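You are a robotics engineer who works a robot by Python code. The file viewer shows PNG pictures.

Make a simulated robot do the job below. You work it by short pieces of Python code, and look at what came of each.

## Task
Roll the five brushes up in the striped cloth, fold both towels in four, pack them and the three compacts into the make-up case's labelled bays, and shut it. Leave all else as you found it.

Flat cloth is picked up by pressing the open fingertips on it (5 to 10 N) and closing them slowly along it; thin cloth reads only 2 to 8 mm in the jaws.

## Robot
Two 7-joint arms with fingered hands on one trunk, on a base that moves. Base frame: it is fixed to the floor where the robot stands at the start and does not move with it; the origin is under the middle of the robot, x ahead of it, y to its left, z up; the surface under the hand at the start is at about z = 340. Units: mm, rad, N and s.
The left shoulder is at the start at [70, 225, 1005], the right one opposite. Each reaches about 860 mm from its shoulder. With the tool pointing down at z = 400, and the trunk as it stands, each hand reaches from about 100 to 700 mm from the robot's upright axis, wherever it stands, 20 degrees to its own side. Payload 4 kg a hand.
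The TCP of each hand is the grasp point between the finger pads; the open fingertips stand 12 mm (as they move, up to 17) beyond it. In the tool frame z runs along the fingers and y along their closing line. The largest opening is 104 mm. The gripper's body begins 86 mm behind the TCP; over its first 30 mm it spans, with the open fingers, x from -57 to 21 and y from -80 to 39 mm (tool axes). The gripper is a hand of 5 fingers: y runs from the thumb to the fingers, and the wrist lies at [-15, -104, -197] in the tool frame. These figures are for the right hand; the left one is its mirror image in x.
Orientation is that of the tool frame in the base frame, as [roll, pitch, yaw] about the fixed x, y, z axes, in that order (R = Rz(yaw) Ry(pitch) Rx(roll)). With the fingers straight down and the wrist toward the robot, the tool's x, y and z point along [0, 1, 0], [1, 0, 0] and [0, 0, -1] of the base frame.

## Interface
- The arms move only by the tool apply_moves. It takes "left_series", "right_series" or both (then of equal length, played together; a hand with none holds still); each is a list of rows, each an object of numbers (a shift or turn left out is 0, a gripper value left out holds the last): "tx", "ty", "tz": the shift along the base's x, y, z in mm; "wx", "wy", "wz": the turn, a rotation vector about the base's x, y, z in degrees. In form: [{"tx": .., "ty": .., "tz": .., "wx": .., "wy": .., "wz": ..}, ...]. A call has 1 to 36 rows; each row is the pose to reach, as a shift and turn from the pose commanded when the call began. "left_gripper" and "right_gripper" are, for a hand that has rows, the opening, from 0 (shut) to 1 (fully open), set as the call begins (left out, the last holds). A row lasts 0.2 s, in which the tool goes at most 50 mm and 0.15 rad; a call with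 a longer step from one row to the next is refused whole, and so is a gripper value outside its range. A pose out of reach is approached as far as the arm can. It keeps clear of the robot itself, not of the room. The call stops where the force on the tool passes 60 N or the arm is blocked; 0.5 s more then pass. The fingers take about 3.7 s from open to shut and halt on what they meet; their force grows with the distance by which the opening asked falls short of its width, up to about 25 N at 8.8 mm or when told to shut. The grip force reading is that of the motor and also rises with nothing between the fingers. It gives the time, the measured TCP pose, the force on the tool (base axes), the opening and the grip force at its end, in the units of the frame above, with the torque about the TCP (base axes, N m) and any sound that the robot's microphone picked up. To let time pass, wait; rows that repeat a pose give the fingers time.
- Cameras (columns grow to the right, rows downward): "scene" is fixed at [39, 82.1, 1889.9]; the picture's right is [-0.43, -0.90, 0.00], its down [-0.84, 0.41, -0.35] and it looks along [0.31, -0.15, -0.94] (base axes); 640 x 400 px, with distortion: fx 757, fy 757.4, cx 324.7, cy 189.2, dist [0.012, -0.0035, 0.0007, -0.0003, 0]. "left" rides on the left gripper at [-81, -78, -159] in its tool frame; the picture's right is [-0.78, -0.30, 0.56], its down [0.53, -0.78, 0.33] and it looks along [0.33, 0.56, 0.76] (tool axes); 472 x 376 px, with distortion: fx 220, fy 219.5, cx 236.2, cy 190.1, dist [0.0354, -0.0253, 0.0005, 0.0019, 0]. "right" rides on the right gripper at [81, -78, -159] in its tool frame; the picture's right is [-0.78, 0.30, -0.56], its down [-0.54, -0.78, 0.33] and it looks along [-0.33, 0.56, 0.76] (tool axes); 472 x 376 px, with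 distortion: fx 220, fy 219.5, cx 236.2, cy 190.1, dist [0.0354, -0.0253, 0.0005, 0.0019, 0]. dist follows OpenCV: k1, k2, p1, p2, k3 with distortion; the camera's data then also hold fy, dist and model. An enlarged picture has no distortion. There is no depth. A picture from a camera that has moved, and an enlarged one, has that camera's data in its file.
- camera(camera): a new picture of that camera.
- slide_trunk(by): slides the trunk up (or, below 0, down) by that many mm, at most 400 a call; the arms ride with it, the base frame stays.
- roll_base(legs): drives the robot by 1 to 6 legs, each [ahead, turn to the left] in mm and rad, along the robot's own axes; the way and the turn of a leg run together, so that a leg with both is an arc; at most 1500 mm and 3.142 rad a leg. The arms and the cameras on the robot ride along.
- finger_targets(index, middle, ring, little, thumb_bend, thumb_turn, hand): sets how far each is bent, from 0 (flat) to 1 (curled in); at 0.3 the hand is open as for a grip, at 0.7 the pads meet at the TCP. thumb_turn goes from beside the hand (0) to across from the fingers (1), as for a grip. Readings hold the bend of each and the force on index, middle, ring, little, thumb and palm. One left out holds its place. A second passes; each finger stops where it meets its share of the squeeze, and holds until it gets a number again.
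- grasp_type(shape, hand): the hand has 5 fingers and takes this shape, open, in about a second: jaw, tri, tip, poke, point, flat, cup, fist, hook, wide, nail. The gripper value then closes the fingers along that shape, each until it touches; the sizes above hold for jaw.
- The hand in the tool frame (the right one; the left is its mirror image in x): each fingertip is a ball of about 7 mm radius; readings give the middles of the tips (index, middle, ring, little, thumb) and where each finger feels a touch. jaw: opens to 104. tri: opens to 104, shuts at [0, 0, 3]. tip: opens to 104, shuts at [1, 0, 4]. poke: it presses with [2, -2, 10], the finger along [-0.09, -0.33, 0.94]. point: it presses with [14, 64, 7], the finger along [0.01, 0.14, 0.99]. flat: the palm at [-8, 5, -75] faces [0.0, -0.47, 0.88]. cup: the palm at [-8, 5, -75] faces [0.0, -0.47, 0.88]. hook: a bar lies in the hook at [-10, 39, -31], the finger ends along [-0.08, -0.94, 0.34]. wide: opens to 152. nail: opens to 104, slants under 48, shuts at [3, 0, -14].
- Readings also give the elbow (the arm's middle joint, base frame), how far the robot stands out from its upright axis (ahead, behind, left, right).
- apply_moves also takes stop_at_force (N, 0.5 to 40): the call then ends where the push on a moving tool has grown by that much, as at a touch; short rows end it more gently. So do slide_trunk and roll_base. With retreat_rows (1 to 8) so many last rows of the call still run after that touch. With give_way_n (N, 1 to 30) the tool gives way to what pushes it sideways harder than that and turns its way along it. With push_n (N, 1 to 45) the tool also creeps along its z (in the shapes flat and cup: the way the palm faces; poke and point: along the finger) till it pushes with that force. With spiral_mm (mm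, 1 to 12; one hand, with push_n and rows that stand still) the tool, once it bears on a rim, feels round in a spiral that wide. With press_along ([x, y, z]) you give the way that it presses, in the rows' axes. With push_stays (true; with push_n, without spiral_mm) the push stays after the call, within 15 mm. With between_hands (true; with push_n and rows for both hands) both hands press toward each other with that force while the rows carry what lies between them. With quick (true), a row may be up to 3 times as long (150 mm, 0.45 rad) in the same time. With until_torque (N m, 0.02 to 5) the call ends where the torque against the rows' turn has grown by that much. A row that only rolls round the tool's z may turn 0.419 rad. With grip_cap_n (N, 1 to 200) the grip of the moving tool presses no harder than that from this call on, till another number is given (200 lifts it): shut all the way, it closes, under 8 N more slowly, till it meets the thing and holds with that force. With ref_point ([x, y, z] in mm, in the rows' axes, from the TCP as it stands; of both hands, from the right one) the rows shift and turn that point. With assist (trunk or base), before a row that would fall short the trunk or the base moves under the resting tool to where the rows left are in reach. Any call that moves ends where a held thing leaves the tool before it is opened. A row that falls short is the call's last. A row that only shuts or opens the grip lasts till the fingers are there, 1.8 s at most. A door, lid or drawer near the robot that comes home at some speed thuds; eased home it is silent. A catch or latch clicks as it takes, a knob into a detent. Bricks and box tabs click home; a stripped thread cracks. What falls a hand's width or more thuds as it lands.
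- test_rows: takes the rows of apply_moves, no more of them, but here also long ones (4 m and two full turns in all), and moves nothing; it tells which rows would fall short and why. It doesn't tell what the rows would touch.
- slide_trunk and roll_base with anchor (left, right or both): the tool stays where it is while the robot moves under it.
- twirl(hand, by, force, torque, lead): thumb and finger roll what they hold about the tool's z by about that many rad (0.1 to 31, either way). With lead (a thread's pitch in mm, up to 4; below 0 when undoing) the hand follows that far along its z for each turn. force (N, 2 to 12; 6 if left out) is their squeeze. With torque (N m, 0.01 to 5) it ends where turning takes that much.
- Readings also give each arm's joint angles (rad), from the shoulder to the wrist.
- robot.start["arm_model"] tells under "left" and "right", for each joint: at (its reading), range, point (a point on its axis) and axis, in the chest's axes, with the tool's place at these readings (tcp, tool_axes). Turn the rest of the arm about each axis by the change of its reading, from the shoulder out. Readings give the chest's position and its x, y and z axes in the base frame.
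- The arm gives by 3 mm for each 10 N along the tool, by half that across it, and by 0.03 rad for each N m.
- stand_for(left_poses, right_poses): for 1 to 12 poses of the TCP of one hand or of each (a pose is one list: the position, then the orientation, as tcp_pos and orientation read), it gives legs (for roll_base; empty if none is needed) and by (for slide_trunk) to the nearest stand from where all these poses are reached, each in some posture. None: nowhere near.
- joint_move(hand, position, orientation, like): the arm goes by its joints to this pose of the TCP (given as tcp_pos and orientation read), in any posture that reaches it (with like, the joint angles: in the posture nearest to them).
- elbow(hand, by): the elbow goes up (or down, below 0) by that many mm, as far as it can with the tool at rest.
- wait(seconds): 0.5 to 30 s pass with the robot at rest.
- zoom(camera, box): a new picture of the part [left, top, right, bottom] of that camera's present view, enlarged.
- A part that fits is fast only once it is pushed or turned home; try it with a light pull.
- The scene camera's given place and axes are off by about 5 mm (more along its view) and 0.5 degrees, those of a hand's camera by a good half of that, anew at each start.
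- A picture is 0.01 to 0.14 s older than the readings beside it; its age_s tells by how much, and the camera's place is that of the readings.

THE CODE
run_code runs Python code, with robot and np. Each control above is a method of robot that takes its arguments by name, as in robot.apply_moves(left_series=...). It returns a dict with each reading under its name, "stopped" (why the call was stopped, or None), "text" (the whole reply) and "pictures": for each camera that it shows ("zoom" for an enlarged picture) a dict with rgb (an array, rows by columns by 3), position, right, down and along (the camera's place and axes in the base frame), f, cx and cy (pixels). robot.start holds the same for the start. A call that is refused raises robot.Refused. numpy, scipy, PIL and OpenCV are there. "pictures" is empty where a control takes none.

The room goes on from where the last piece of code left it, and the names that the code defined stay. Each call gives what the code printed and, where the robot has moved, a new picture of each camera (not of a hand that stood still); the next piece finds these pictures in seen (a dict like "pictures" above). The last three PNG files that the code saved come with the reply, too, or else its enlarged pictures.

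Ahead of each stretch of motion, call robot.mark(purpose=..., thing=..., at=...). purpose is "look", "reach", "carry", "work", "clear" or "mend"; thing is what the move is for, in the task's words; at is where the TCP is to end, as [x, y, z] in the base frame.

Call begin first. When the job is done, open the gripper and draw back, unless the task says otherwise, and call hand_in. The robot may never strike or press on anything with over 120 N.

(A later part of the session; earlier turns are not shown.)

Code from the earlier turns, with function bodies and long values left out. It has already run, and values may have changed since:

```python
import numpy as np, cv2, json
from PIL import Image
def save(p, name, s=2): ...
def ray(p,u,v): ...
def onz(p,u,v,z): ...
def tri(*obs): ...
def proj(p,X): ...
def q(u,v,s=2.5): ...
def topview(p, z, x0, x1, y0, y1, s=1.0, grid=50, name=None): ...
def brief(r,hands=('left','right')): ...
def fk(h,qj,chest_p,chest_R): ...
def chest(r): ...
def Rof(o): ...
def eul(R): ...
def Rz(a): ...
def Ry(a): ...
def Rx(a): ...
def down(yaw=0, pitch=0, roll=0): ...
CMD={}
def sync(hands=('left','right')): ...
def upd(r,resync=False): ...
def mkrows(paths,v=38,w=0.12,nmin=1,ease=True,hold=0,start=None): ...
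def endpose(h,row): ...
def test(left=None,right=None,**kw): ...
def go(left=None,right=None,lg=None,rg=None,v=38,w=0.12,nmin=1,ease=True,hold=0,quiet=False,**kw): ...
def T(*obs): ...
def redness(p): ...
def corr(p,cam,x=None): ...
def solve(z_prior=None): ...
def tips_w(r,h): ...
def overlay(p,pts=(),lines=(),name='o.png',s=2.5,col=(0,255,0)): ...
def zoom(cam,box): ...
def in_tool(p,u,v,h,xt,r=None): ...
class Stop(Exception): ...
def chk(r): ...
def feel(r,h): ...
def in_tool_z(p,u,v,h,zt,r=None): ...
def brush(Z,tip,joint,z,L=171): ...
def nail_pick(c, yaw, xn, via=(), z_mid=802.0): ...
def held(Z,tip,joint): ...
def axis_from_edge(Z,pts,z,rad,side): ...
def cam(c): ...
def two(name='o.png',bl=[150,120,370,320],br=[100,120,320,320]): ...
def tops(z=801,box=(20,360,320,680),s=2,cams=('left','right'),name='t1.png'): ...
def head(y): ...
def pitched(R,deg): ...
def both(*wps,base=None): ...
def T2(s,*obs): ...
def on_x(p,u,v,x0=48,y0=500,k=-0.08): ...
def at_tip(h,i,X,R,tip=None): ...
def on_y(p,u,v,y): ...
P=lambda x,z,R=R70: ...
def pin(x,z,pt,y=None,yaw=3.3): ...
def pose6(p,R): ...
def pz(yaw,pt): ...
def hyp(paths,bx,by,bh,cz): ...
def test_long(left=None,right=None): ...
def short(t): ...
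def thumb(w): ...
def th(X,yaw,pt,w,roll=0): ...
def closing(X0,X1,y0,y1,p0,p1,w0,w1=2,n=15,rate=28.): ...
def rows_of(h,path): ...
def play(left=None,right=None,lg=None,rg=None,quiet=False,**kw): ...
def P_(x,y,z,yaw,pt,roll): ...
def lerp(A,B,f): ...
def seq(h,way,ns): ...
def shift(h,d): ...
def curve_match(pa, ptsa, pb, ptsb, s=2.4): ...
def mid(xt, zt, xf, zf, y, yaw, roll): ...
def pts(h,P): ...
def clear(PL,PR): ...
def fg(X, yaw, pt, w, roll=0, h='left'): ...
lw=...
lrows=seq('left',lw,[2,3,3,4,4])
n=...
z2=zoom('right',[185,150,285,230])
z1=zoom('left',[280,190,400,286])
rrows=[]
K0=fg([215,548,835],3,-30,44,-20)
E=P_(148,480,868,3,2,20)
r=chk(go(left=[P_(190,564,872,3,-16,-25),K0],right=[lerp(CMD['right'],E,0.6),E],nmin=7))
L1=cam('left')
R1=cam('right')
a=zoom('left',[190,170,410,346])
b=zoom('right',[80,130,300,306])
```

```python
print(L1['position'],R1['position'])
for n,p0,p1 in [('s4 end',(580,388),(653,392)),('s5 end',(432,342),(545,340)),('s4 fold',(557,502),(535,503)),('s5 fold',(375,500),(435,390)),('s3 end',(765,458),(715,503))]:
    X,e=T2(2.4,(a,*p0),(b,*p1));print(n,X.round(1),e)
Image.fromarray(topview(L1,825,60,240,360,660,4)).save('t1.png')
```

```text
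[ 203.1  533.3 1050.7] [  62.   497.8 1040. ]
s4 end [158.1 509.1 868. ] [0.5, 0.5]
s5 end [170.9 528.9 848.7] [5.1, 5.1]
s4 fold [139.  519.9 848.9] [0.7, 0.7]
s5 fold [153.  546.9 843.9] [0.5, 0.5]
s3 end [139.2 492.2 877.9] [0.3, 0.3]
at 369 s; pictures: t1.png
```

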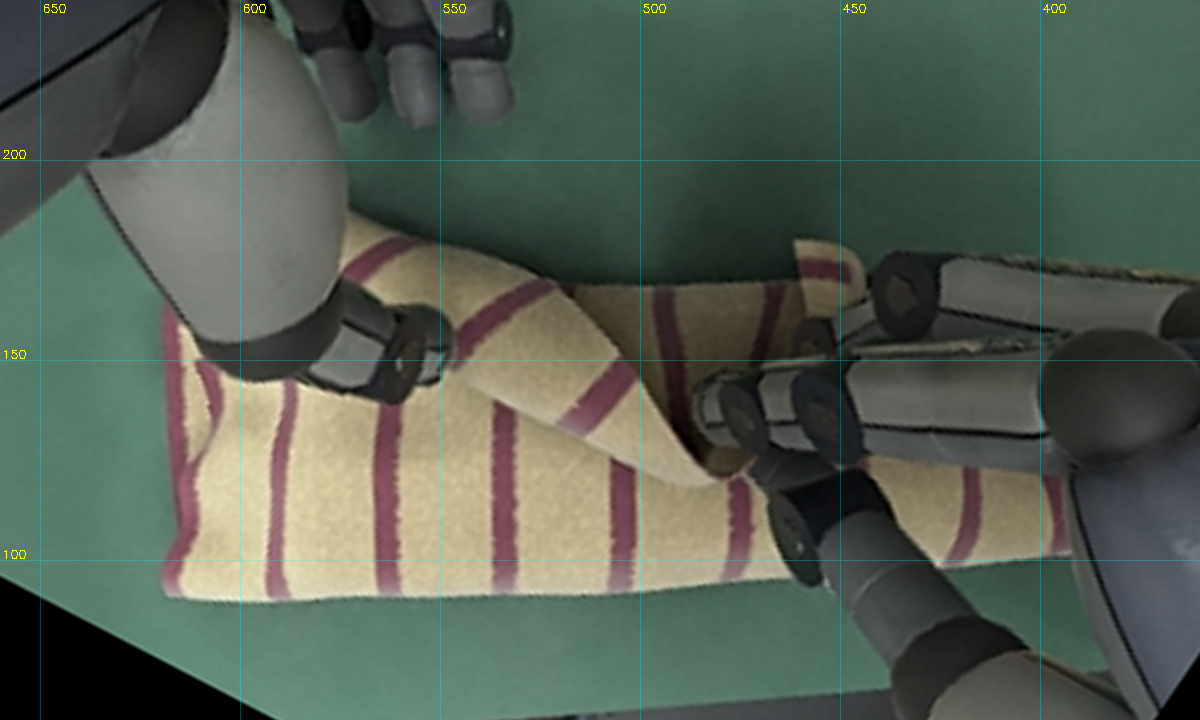

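```python
robot.mark(purpose='reach',thing='striped cloth',at=[140,545,872])
W=68
K1=fg([200,530,822],3,-38,W,-17);K2=fg([186,524,820],3,-38,W,-17);K3=fg([172,524,820],3,-38,W,-17);K4=fg([168,526,834],3,-38,W,-17)
for K in (K1,K2,K3,K4): print(K[0].round(1),clear(K,CMD['right']),'thumb',(K[0]+K[1]@np.array([0,-W/2-7.5,2.5])).round(0))
t=test_long(left=[K1,K2,K3,K4]);print(t)
if 'every row' in t:
    r=chk(play(left=seq('left',[K1,K2,K3,K4],[5,2,2,2]),lg=W/104)); print(tips_w(r,'left').round(1))
    L1=cam('left');R1=cam('right')
    a=zoom('left',[160,140,360,300]);b=zoom('right',[80,130,280,290])
    save(a,'l.png',2.4);save(b,'r.png',2.4)
```

```text
[169.6 534.4 850.1] [(140, 'cam', 'body'), (144, 'cam', 'cam'), (164, 'cam', 'mid')] thumb [135. 539. 873.]
[155.6 528.4 848.1] [(128, 'cam', 'body'), (130, 'cam', 'cam'), (149, 'cam', 'mid')] thumb [121. 533. 871.]
[141.6 528.4 848.1] [(116, 'cam', 'cam'), (121, 'cam', 'body'), (139, 'cam', 'mid')] thumb [107. 533. 871.]
[137.6 530.4 862.1] [(113, 'cam', 'cam'), (130, 'cam', 'body'), (142, 'cam', 'mid')] thumb [103. 535. 885.]
every row is in reach
t 371.5 stopped: None | base [-340.9, 217.2, 0.292] chest [-343.2, 217.0, 1229.7]
  left pos [138.1, 530.2, 862.2] ori [-2.486, 0.294, 1.616] F [1.9, -1.4, -3.4] w 66.7 gf 0.1 elbow [-131.0, 672.0, 1097.0]
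[[168.4 518.2 837.1]
 [168.3 533.9 832.6]
 [169.5 551.9 830.1]
 [176.6 568.2 834.8]
 [102.1 535.  885.3]]
at 372 s; pictures: scene, left, l.png, r.png
```

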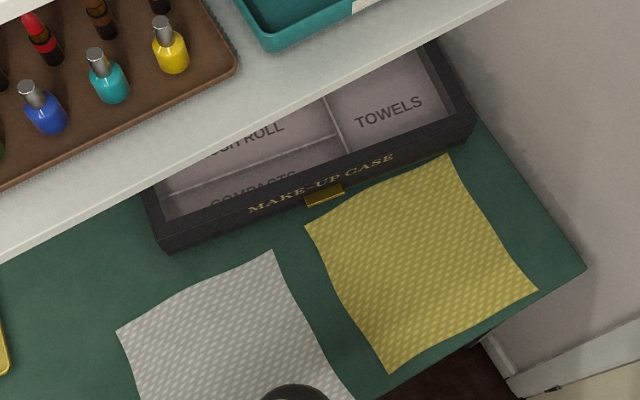

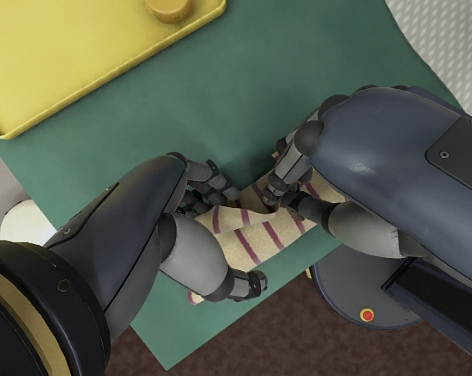

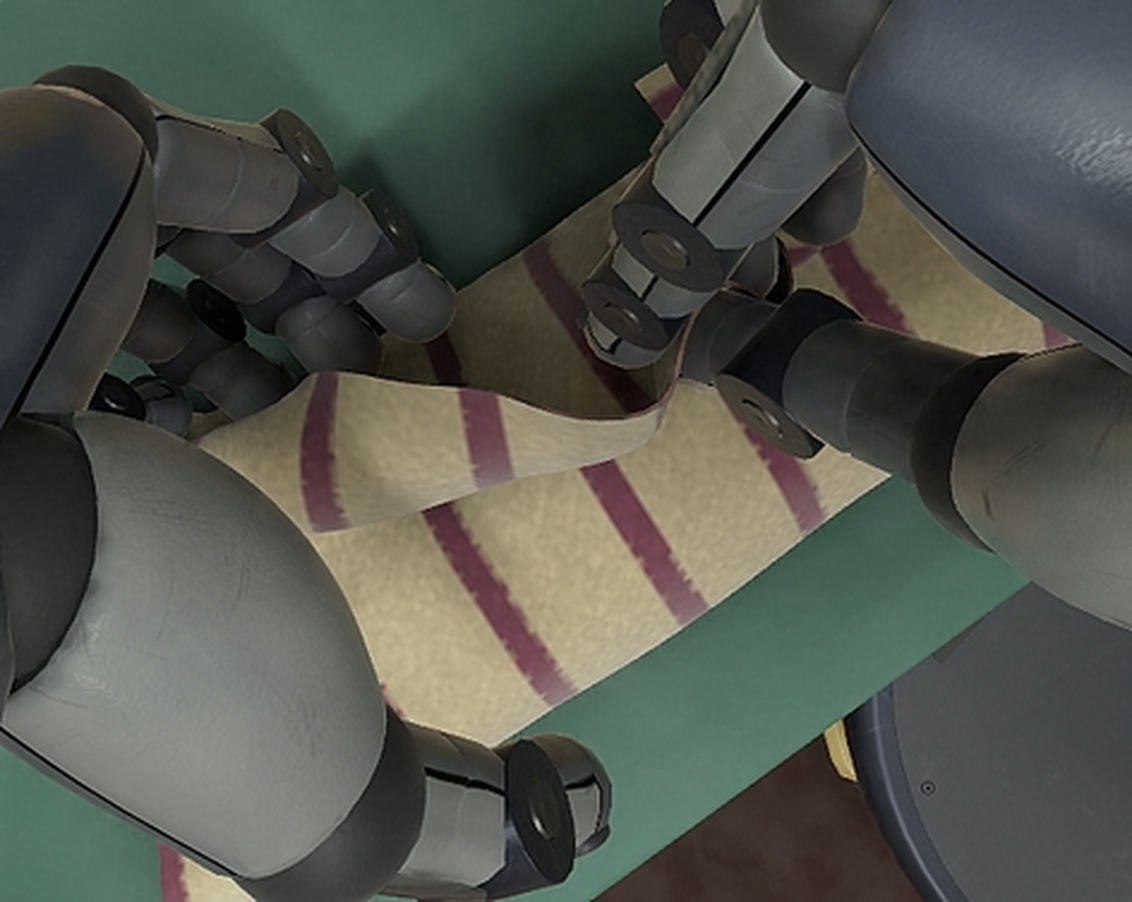

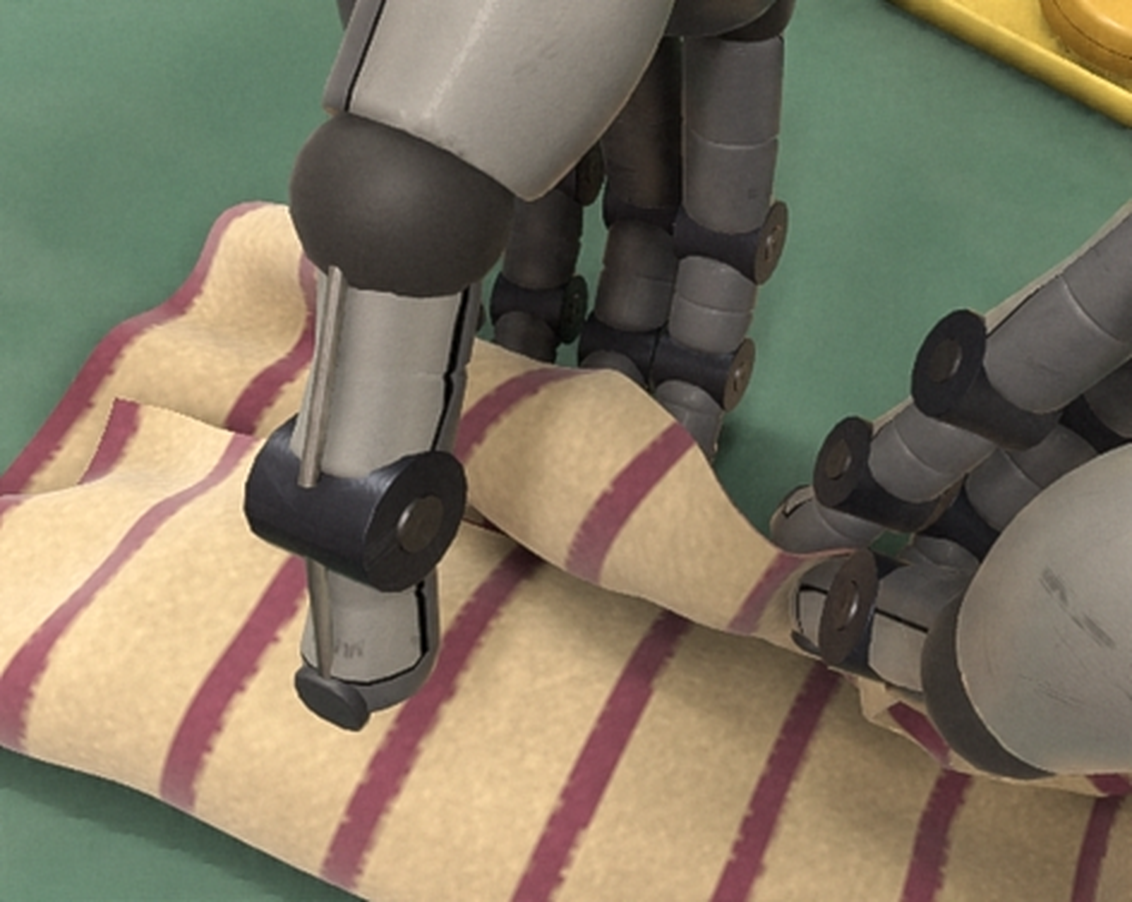

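```python
rows=[];n=9
for i in range(n):
    t=0.2*(i+1); w=max(26,67-28*t); f=(i+1)/n
    rows.append(fg([168-15*min(1,f*1.3),526+26*f,834+22*f],3,-38+10*f,w,-17))
r=chk(play(left=rows,lg=26/104)); print(tips_w(r,'left').round(1))
L1=cam('left');R1=cam('right')
a=zoom('left',[160,140,360,300]);b=zoom('right',[60,120,260,280])
save(a,'l.png',2.4);save(b,'r.png',2.4)
```

```text
t 373.7 stopped: None | base [-340.9, 217.2, 0.292] chest [-343.3, 217.2, 1229.7]
  left pos [136.8, 551.8, 870.0] ori [-2.656, 0.3, 1.619] F [2.2, -0.3, -2.1] w 26.4 gf 0.1 elbow [-169.0, 702.0, 1096.0]
[[153.5 542.8 859. ]
 [152.3 559.8 854.1]
 [154.5 576.7 853.1]
 [159.9 592.9 858.1]
 [116.5 552.9 876. ]]
at 374 s; pictures: scene, left, l.png, r.png
```

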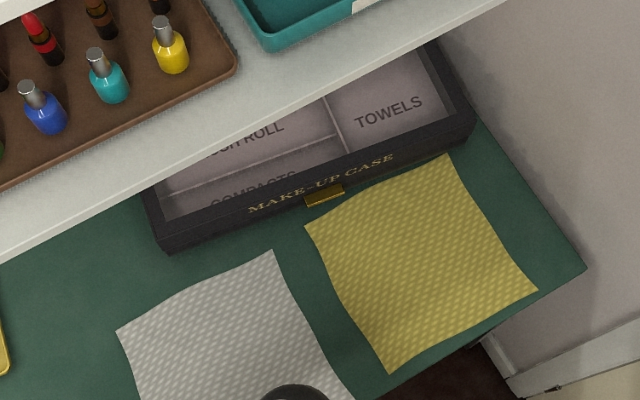

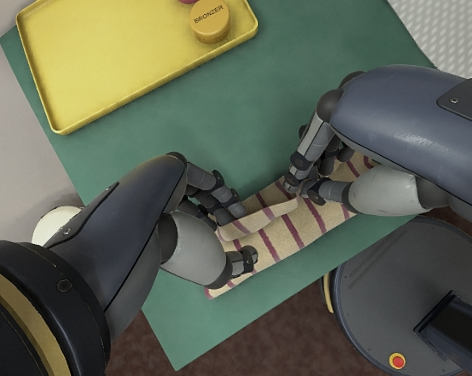

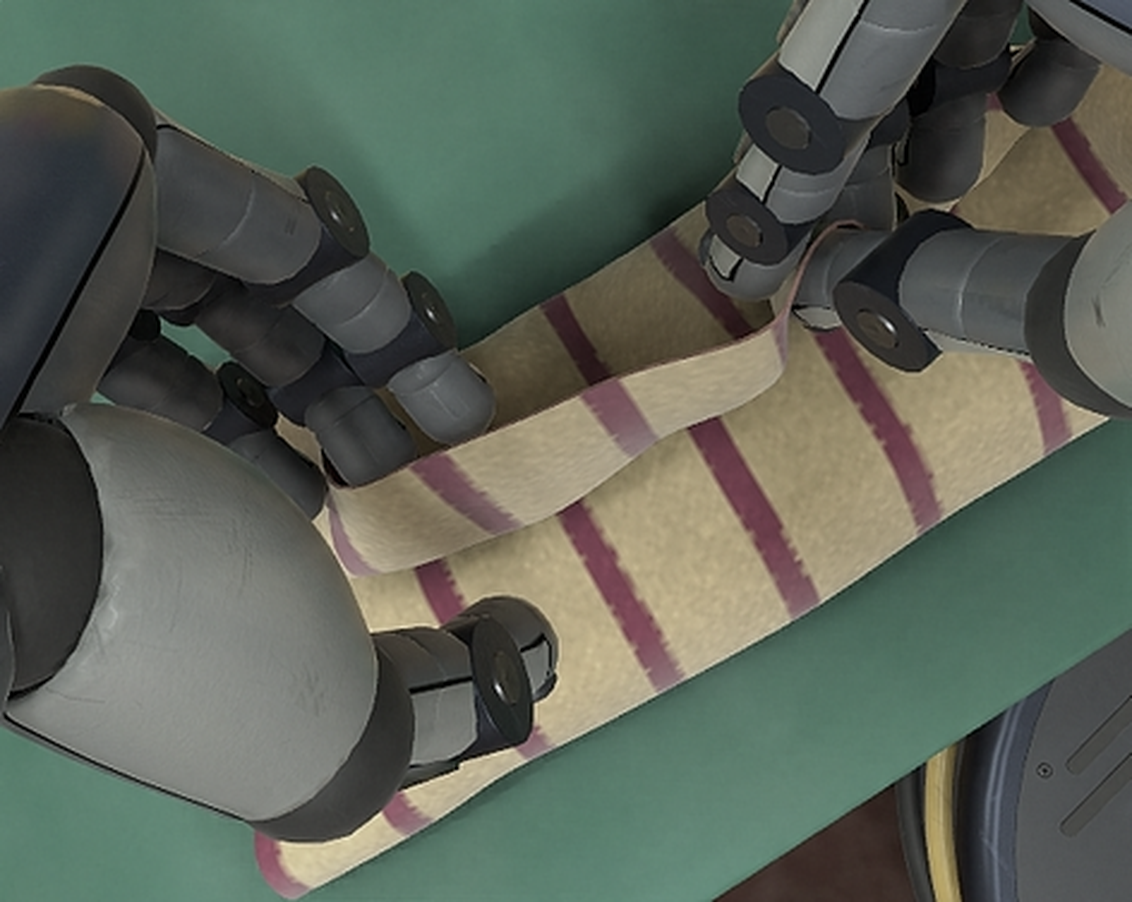

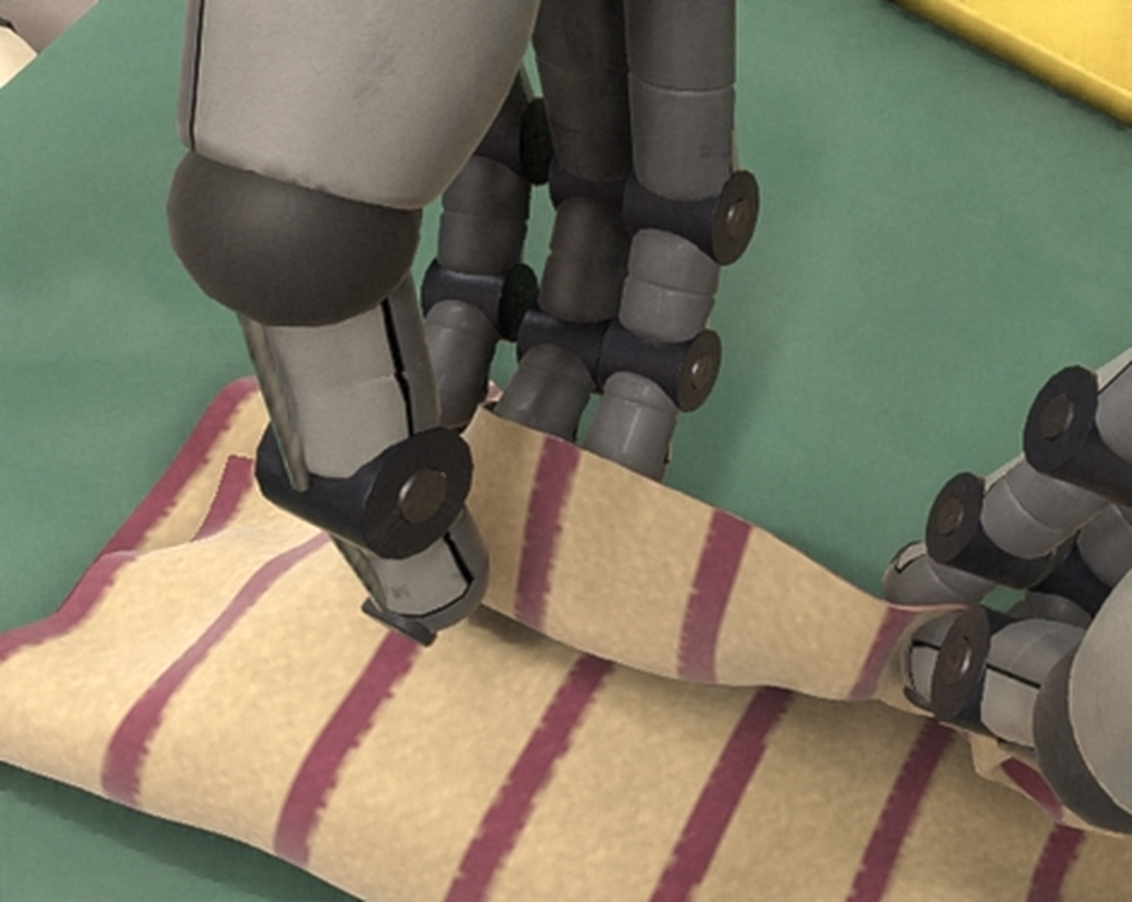

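```python
X,e=T2(2.4,(a,432,460),(b,562,440));print(X.round(1),e)
rows=[fg([153,552+33*(i+1)/6,856],3,-28,26,-17) for i in range(6)]
r=chk(play(left=rows)); print(tips_w(r,'left').round(1)); brief(r)
L1=cam('left');R1=cam('right')
a=zoom('left',[160,140,360,300]);b=zoom('right',[50,110,250,270])
save(a,'l.png',2.4);save(b,'r.png',2.4)
```

```text
[145.6 547.9 869.8] [0.3, 0.3]
t 375.4 stopped: None | base [-340.9, 217.2, 0.292] chest [-342.9, 217.1, 1229.7]
  left pos [137.5, 585.2, 869.1] ori [-2.658, 0.294, 1.619] F [1.0, -0.8, -1.3] w 26.4 gf 0.0 elbow [-174.0, 707.0, 1100.0]
[[154.2 576.3 858.1]
 [153.  593.3 853.2]
 [155.2 610.2 852.4]
 [160.6 626.4 857.5]
 [117.2 586.3 875.1]]
t 375.4 stopped: None | base [-340.9, 217.2, 0.292] chest [-342.9, 217.1, 1229.7]
  left pos [137.5, 585.2, 869.1] ori [-2.658, 0.294, 1.619] F [1.0, -0.8, -1.3] w 26.4 gf 0.0 elbow [-174.0, 707.0, 1100.0]
  right pos [147.9, 480.3, 867.6] ori [3.104, -0.352, 1.619] F [-0.1, -0.6, 2.1] w 0.0 gf 13.6 elbow [82.0, 91.0, 1095.0]
at 375 s; pictures: scene, left, l.png, r.png
```

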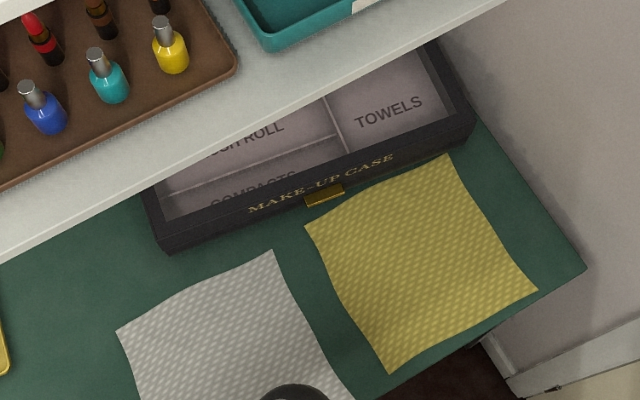

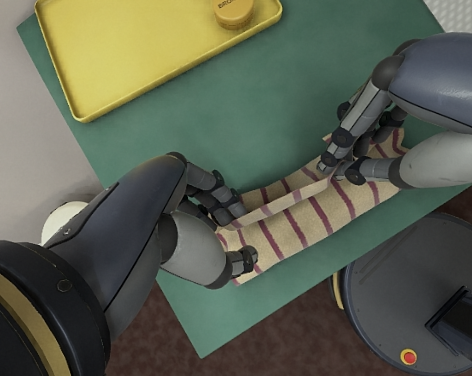

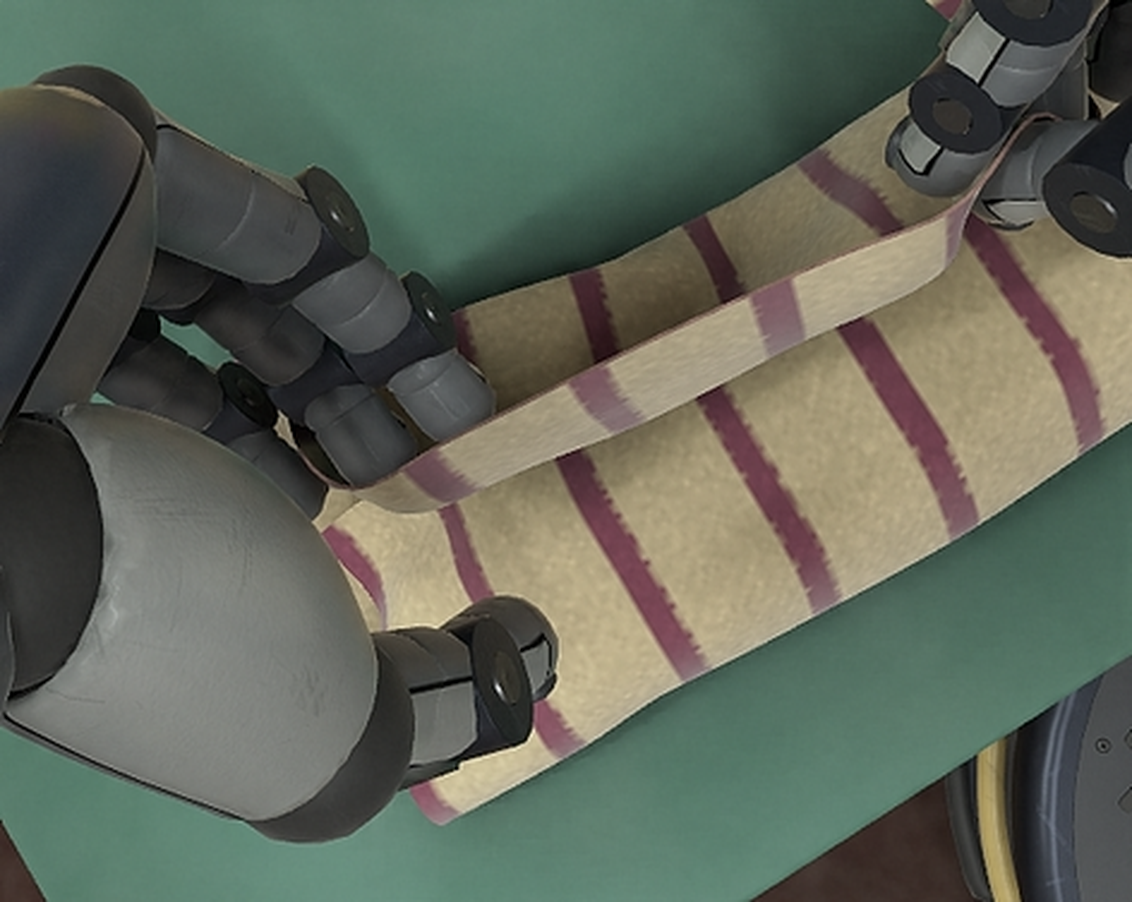

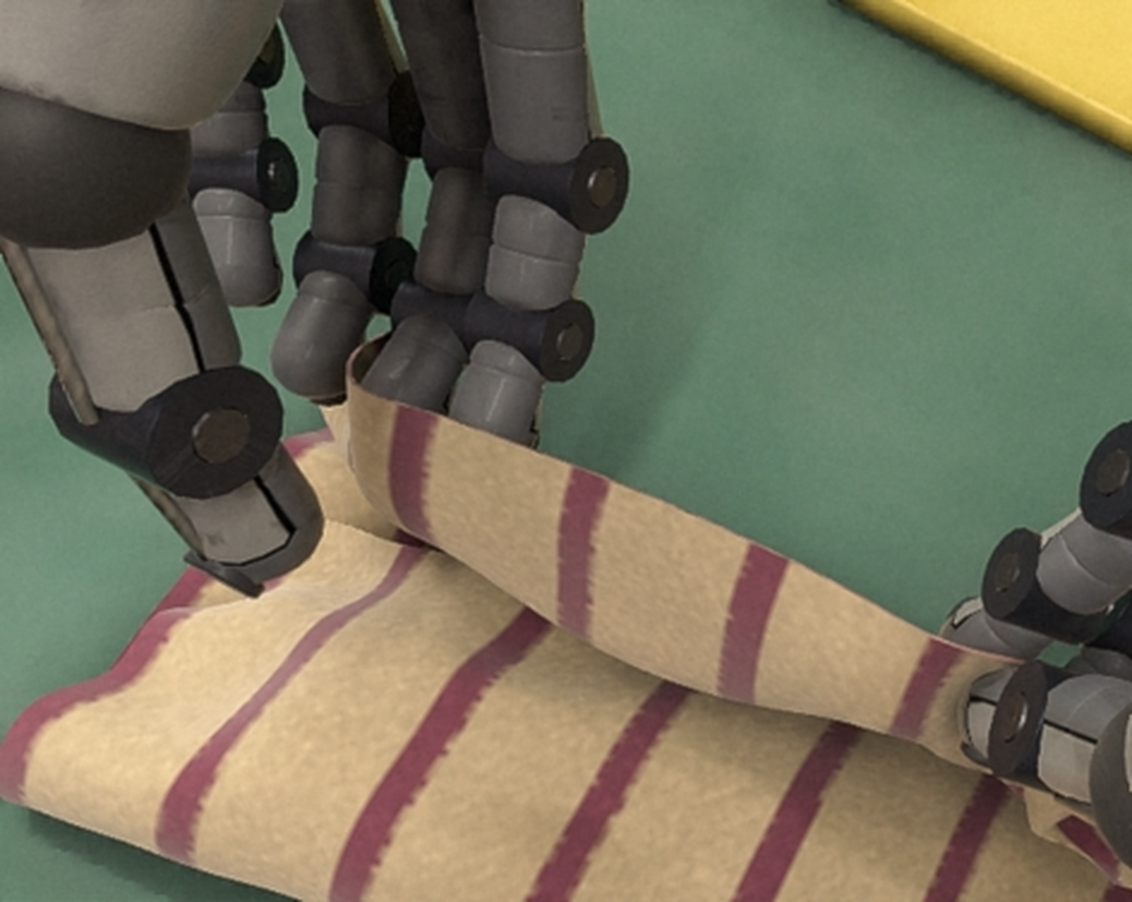

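```python
rows=[]
for i in range(9):
    t=0.2*(i+1); w=max(0,26.4-28*t)
    rows.append(fg([153,585+14*min(1,(i+1)/3),856],3,-28,w,-17))
r=chk(play(left=rows,lg=0,grip_cap_n=14)); feel(r,'left')
if r['left_grasp_force']>8:
    X0=tips_w(r,'right')[:2].mean(0); print(X0)
    rows=[];n=10
    for i in range(n):
        t=0.2*(i+1); w=min(26,28*t); f=np.clip((i+1-2)/(n-2),0,1); g=min(1,(i+1)/5)
        rows.append(fg([X0[0]+(154-X0[0])*g,X0[1]+(450-X0[1])*f,X0[2]+(856-X0[2])*g],3,2-28*g,w,20-3*g,'right'))
    r=chk(play(right=rows,rg=26/104)); print(tips_w(r,'right').round(1))
L1=cam('left');R1=cam('right')
save(np.hstack([L1['rgb'],R1['rgb']]),'a.png',2)
a=zoom('left',[200,80,440,272]);b=zoom('right',[120,140,320,300])
save(a,'l.png',2.4);save(b,'r.png',2.4)
```

```text
t 377.5 stopped: None | base [-340.9, 217.2, 0.292] chest [-343.0, 217.1, 1229.7]
  left pos [148.6, 598.0, 863.5] ori [-2.658, 0.294, 1.619] F [1.2, -0.7, -0.7] w 0.0 gf 13.3 elbow [-165.0, 701.0, 1099.0]
  forces [0.0, 0.0, 0.1, 0.1, 0.1, 0.0] touch None w 0.0 gf 13.3
[149.3 480.2 863.4]
t 379.8 stopped: None | base [-340.9, 217.2, 0.292] chest [-343.0, 216.9, 1229.1]
  right pos [137.7, 447.9, 867.8] ori [-2.695, -0.295, 1.623] F [-0.7, 1.9, 1.6] w 27.7 gf 0.0 elbow [93.0, 62.0, 1109.0]
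[[152.4 457.5 857.6]
 [155.2 441.4 853.2]
 [157.7 426.  850.7]
 [166.4 408.  857. ]
 [116.4 445.3 874.4]]
at 380 s; pictures: scene, right, left, a.png, l.png, r.png
```

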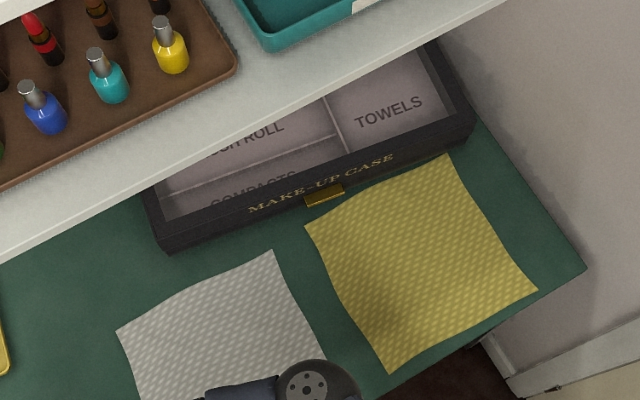

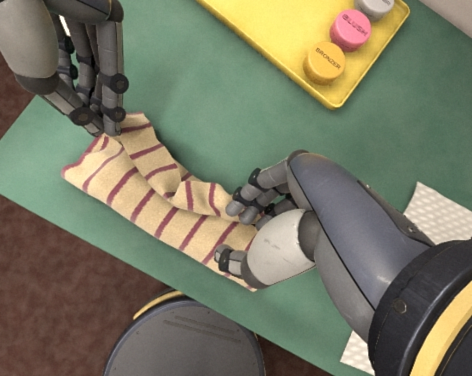

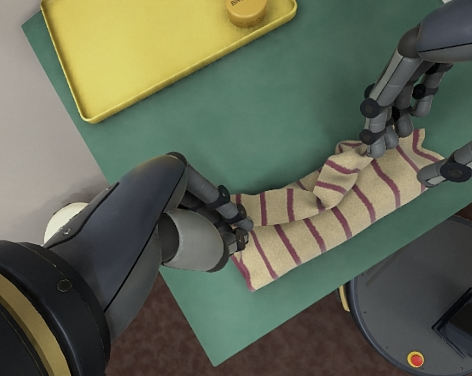

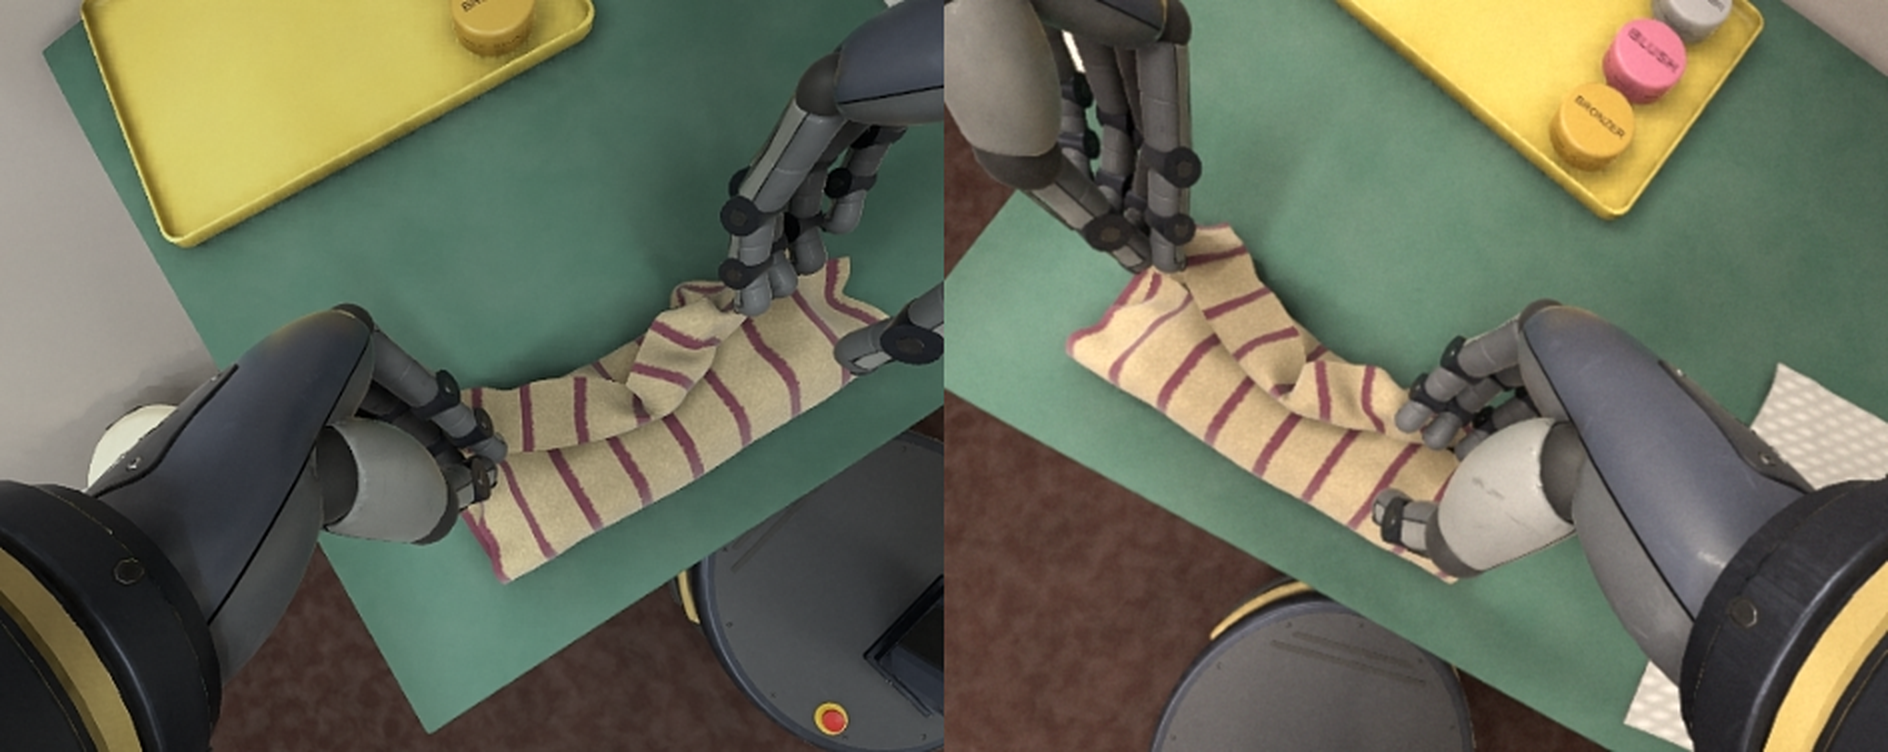

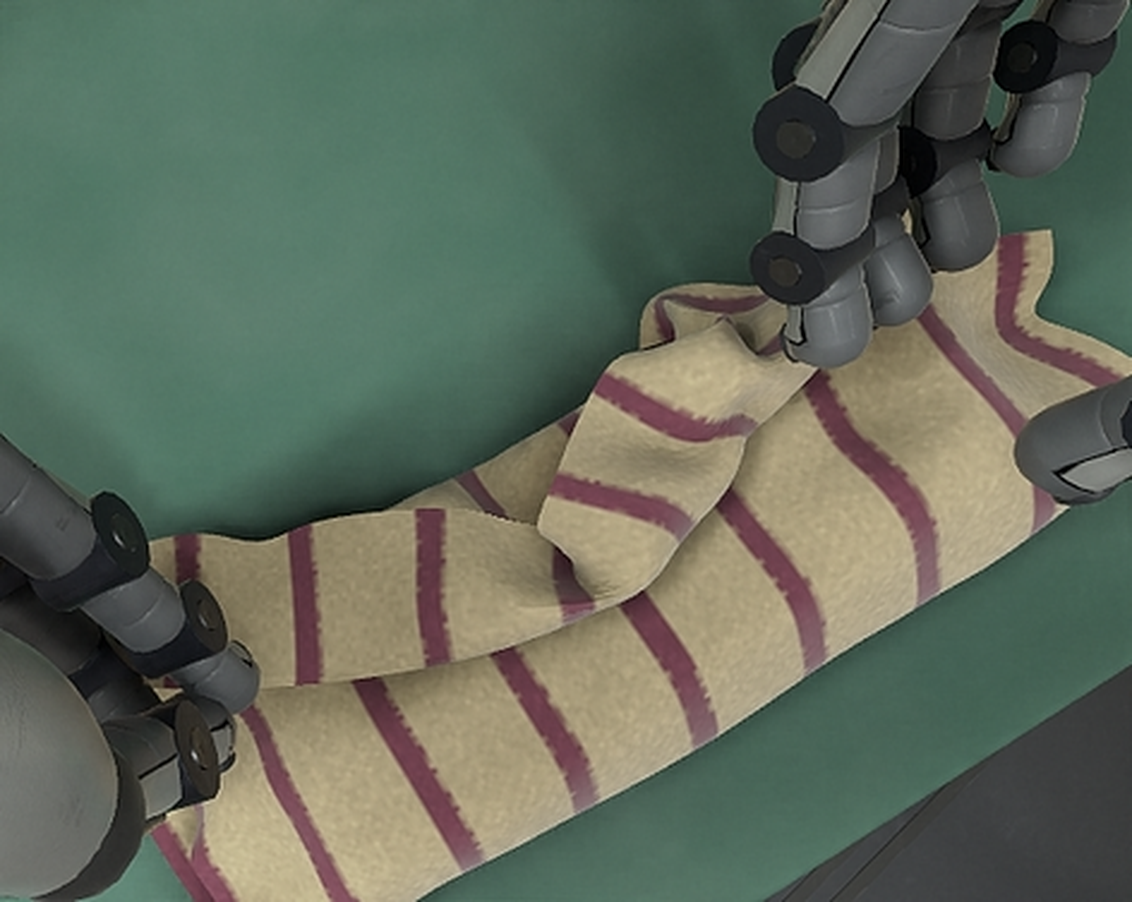

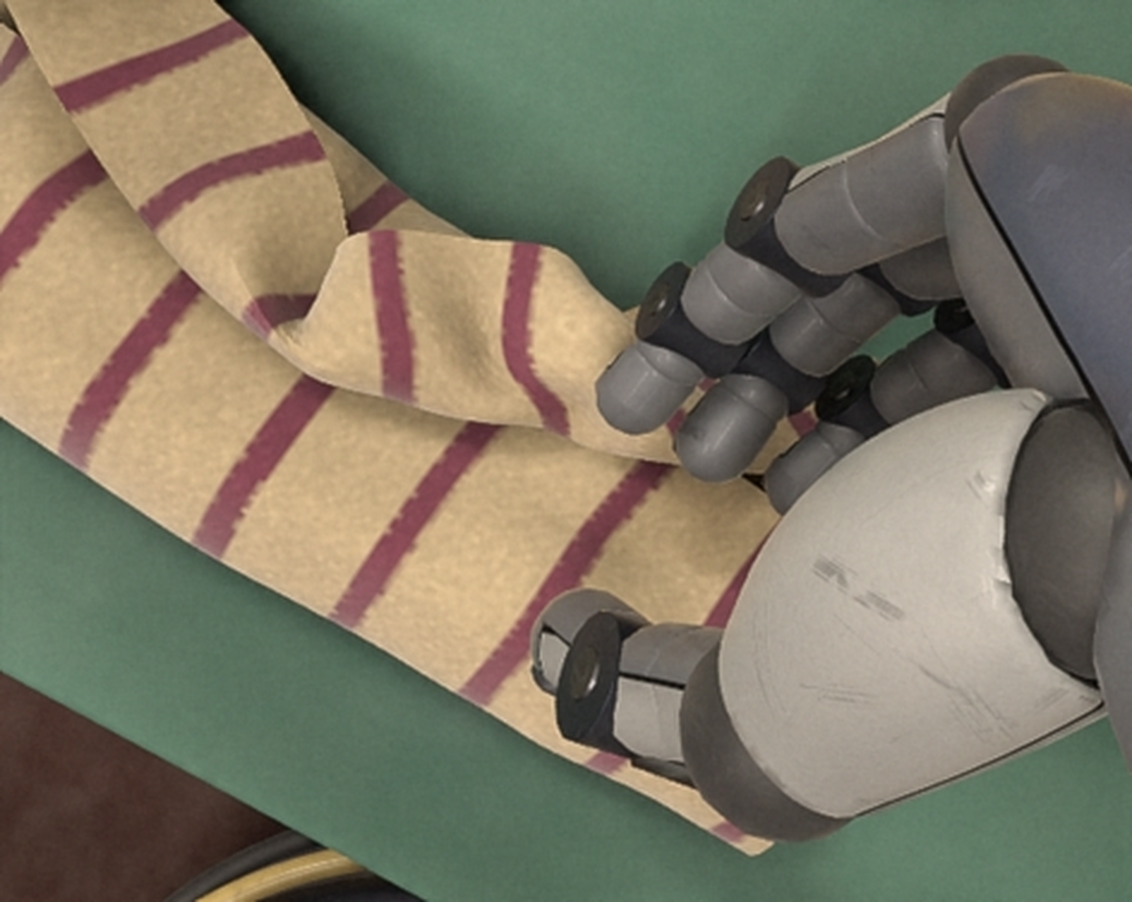

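```python
print(L1['position'],R1['position'])
for n,p0,p1 in [('s6 end',(300,527),(240,27)),('s5 end',(430,510),(317,145)),('s3 end',(557,487),(383,232)),('s2 end',(603,383),(527,243)),('s6 fold',(310,683),(63,100)),('s5 fold',(437,663),(150,217)),('s4 fold',(577,612),(258,322)),('s3 fold',(685,530),(400,400)),('s2 fold',(750,430),(555,432)),('s4 root',(465,475),(397,188))]:
    X,e=T2(2.4,(a,*p0),(b,*p1));print(n,X.round(1),e)
Image.fromarray(np.hstack([topview(p,825,60,220,370,660,3.2) for p in (L1,R1)])).save('t1.png')
z2=zoom('right',[50,90,190,202]);save(z2,'z2.png',2.4)
```

```text
[ 154.9  569.4 1060.4] [ 134.   473.1 1058.9]
s6 end [172.1 558.1 817.5] [0.2, 0.2]
s5 end [160.8 531.3 823.6] [0.3, 0.3]
s3 end [152.4 509.1 840.4] [0.8, 0.8]
s2 end [166.4 488.  834.4] [0.5, 0.5]
s6 fold [140.7 573.6 822.5] [0.9, 0.9]
s5 fold [131.7 547.1 825.8] [1.2, 1.2]
s4 fold [127.8 518.  836.3] [0.7, 0.7]
s3 fold [131.  490.1 834.8] [0.0, 0.0]
s2 fold [141.9 464.  826. ] [0.0, 0.0]
s4 root [164.5 517.3 807.8] [0.4, 0.4]
at 380 s; pictures: t1.png, z2.png
```

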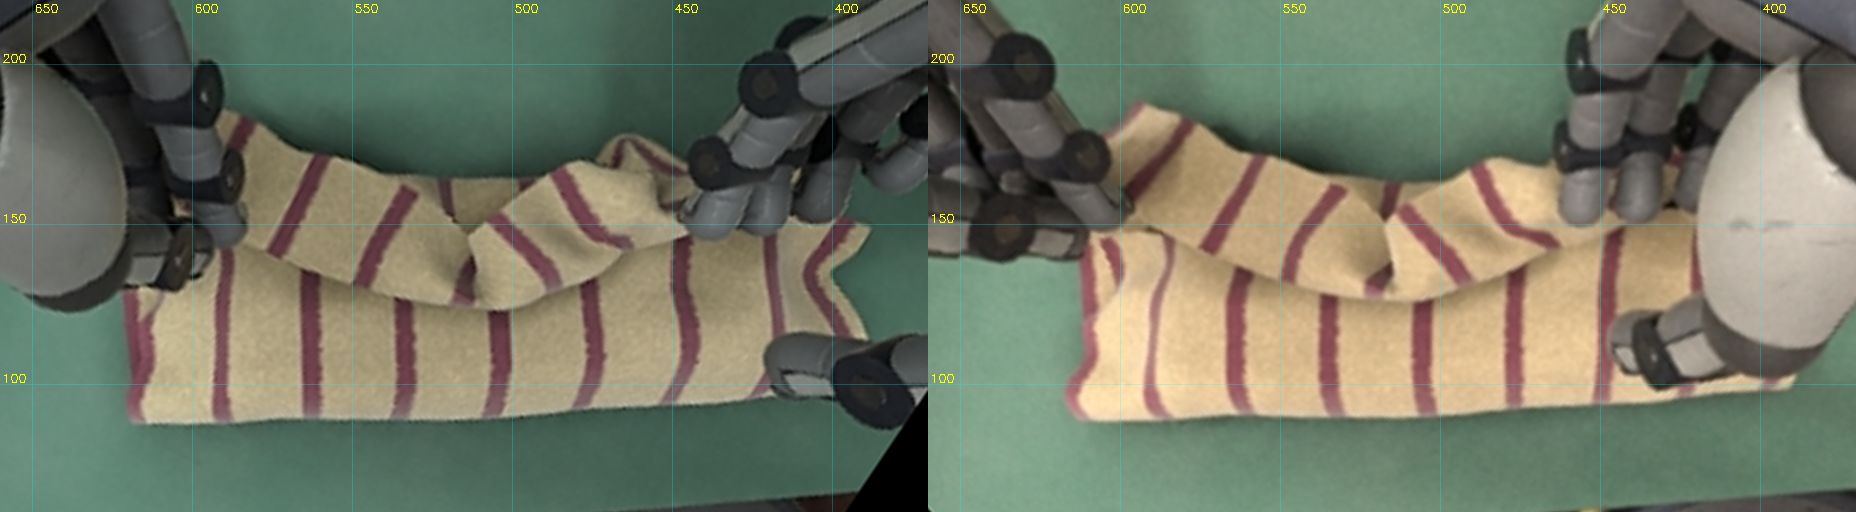

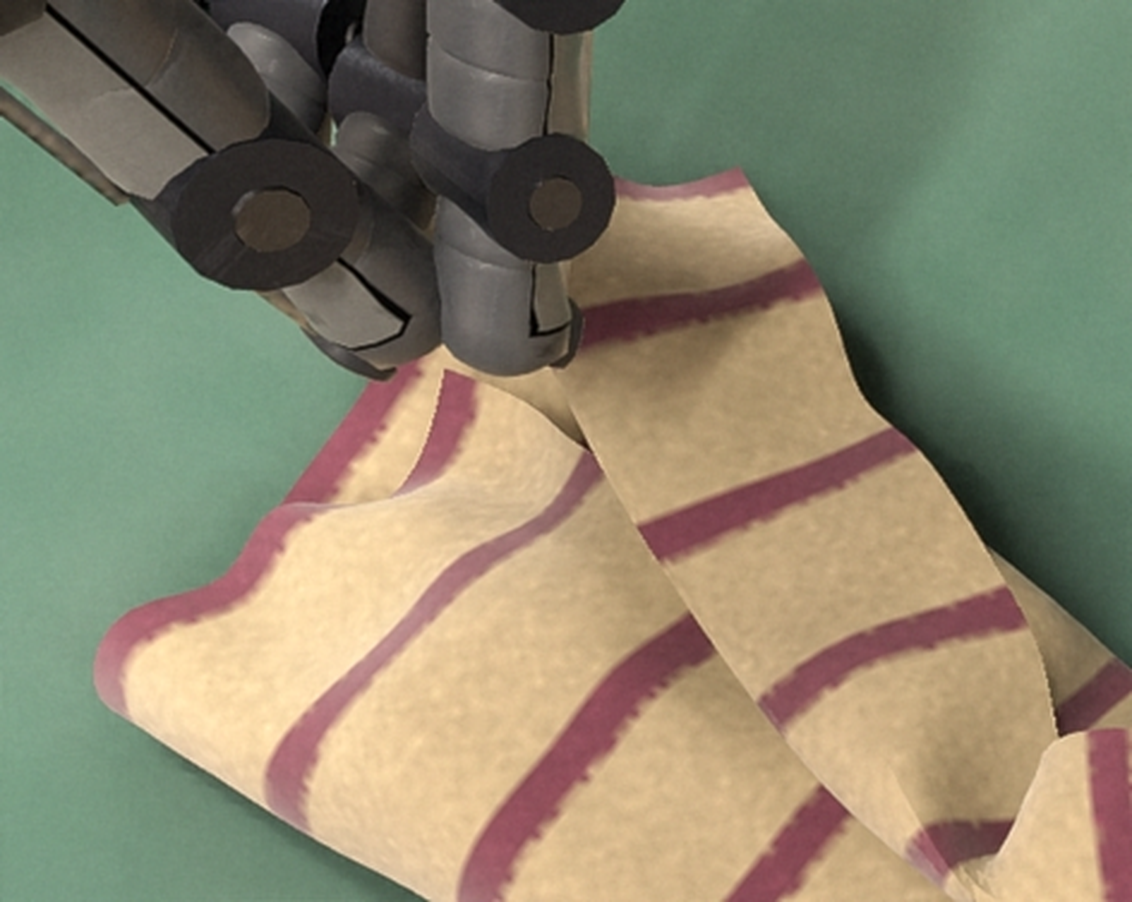

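```python
W=62
M0=fg([190,565,845],3,-34,40,-15);M1=fg([200,550,818],3,-37,W,-12);M2=fg([188,548,809.8],3,-37,W,-12);M3=fg([161,548,809.8],3,-37,W,-12);M4=fg([157,549,828],3,-37,W,-13)
RW=P_(150,440,878,3,-12,30)
for K in (M0,M1,M2,M3,M4): print(K[0].round(1),clear(K,RW),'thumb',(K[0]+K[1]@np.array([0,-W/2-7.5,2.5])).round(0))
lrows=seq('left',[M0,M1,M2,M3,M4],[3,3,2,3,2]); n0=len(lrows)
rrows=seq('right',[RW],[4]);rrows+=[RW]*(n0-4)
print([clear(u,v)[0][0] for u,v in zip(lrows,rrows)],test_long(left=lrows,right=rrows))
```

```text
[169.5 566.3 863.6] [(144, 'cam', 'cam'), (192, 'cam', 'body'), (208, 'cam', 'mid')] thumb [136. 570. 882.]
[171.7 551.5 844.2] [(138, 'cam', 'cam'), (164, 'cam', 'body'), (187, 'cam', 'mid')] thumb [139. 554. 865.]
[159.7 549.5 836. ] [(131, 'cam', 'cam'), (155, 'cam', 'body'), (179, 'cam', 'mid')] thumb [127. 552. 857.]
[132.7 549.5 836. ] [(114, 'cam', 'cam'), (151, 'cam', 'body'), (170, 'cam', 'mid')] thumb [100. 552. 857.]
[128.7 551.  854.1] [(110, 'cam', 'cam'), (163, 'cam', 'body'), (176, 'cam', 'mid')] thumb [ 96. 554. 875.]
[108, 118, 129, 141, 139, 138, 134, 131, 125, 119, 114, 112, 110] every row is in reach
at 380 s; pictures: scene
```

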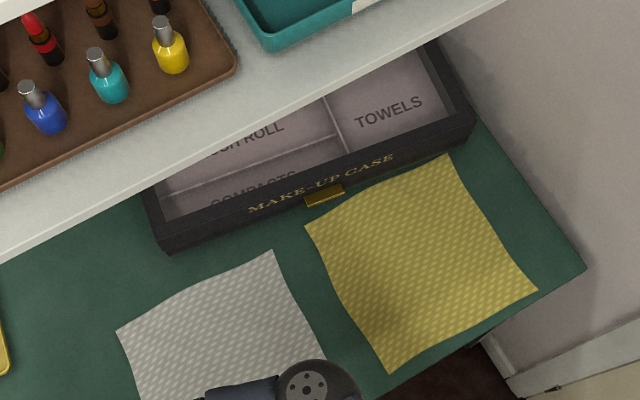

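```python
robot.mark(purpose='mend',thing='striped cloth',at=[129,551,854])
lrows=seq('left',[M0,M1,M2,M3,M4],[5,5,2,3,2]); n0=len(lrows)
rrows=seq('right',[RW],[5]);rrows+=[RW]*(n0-5)
r=chk(play(left=lrows,right=rrows,lg=W/104)); print(tips_w(r,'left').round(1))
L1=cam('left');R1=cam('right')
a=zoom('left',[160,140,360,300]);b=zoom('right',[60,130,260,290])
save(a,'l.png',2.4);save(b,'r.png',2.4)
```

```text
t 384.1 stopped: None | base [-340.9, 217.2, 0.292] chest [-343.2, 217.1, 1228.9]
  left pos [128.3, 550.8, 854.4] ori [-2.501, 0.226, 1.618] F [0.8, 0.4, -3.3] w 60.9 gf 0.1 elbow [-142.0, 683.0, 1098.0]
  right pos [149.9, 440.0, 877.7] ori [-2.928, -0.521, 1.617] F [-0.8, -1.2, -0.2] w 27.7 gf 0.0 elbow [86.0, 8.0, 1087.0]
[[157.6 540.8 830.1]
 [155.9 557.1 827.2]
 [158.3 573.8 825.7]
 [166.3 589.9 831. ]
 [ 95.3 553.9 874.8]]
at 384 s; pictures: scene, right, left, l.png, r.png
```

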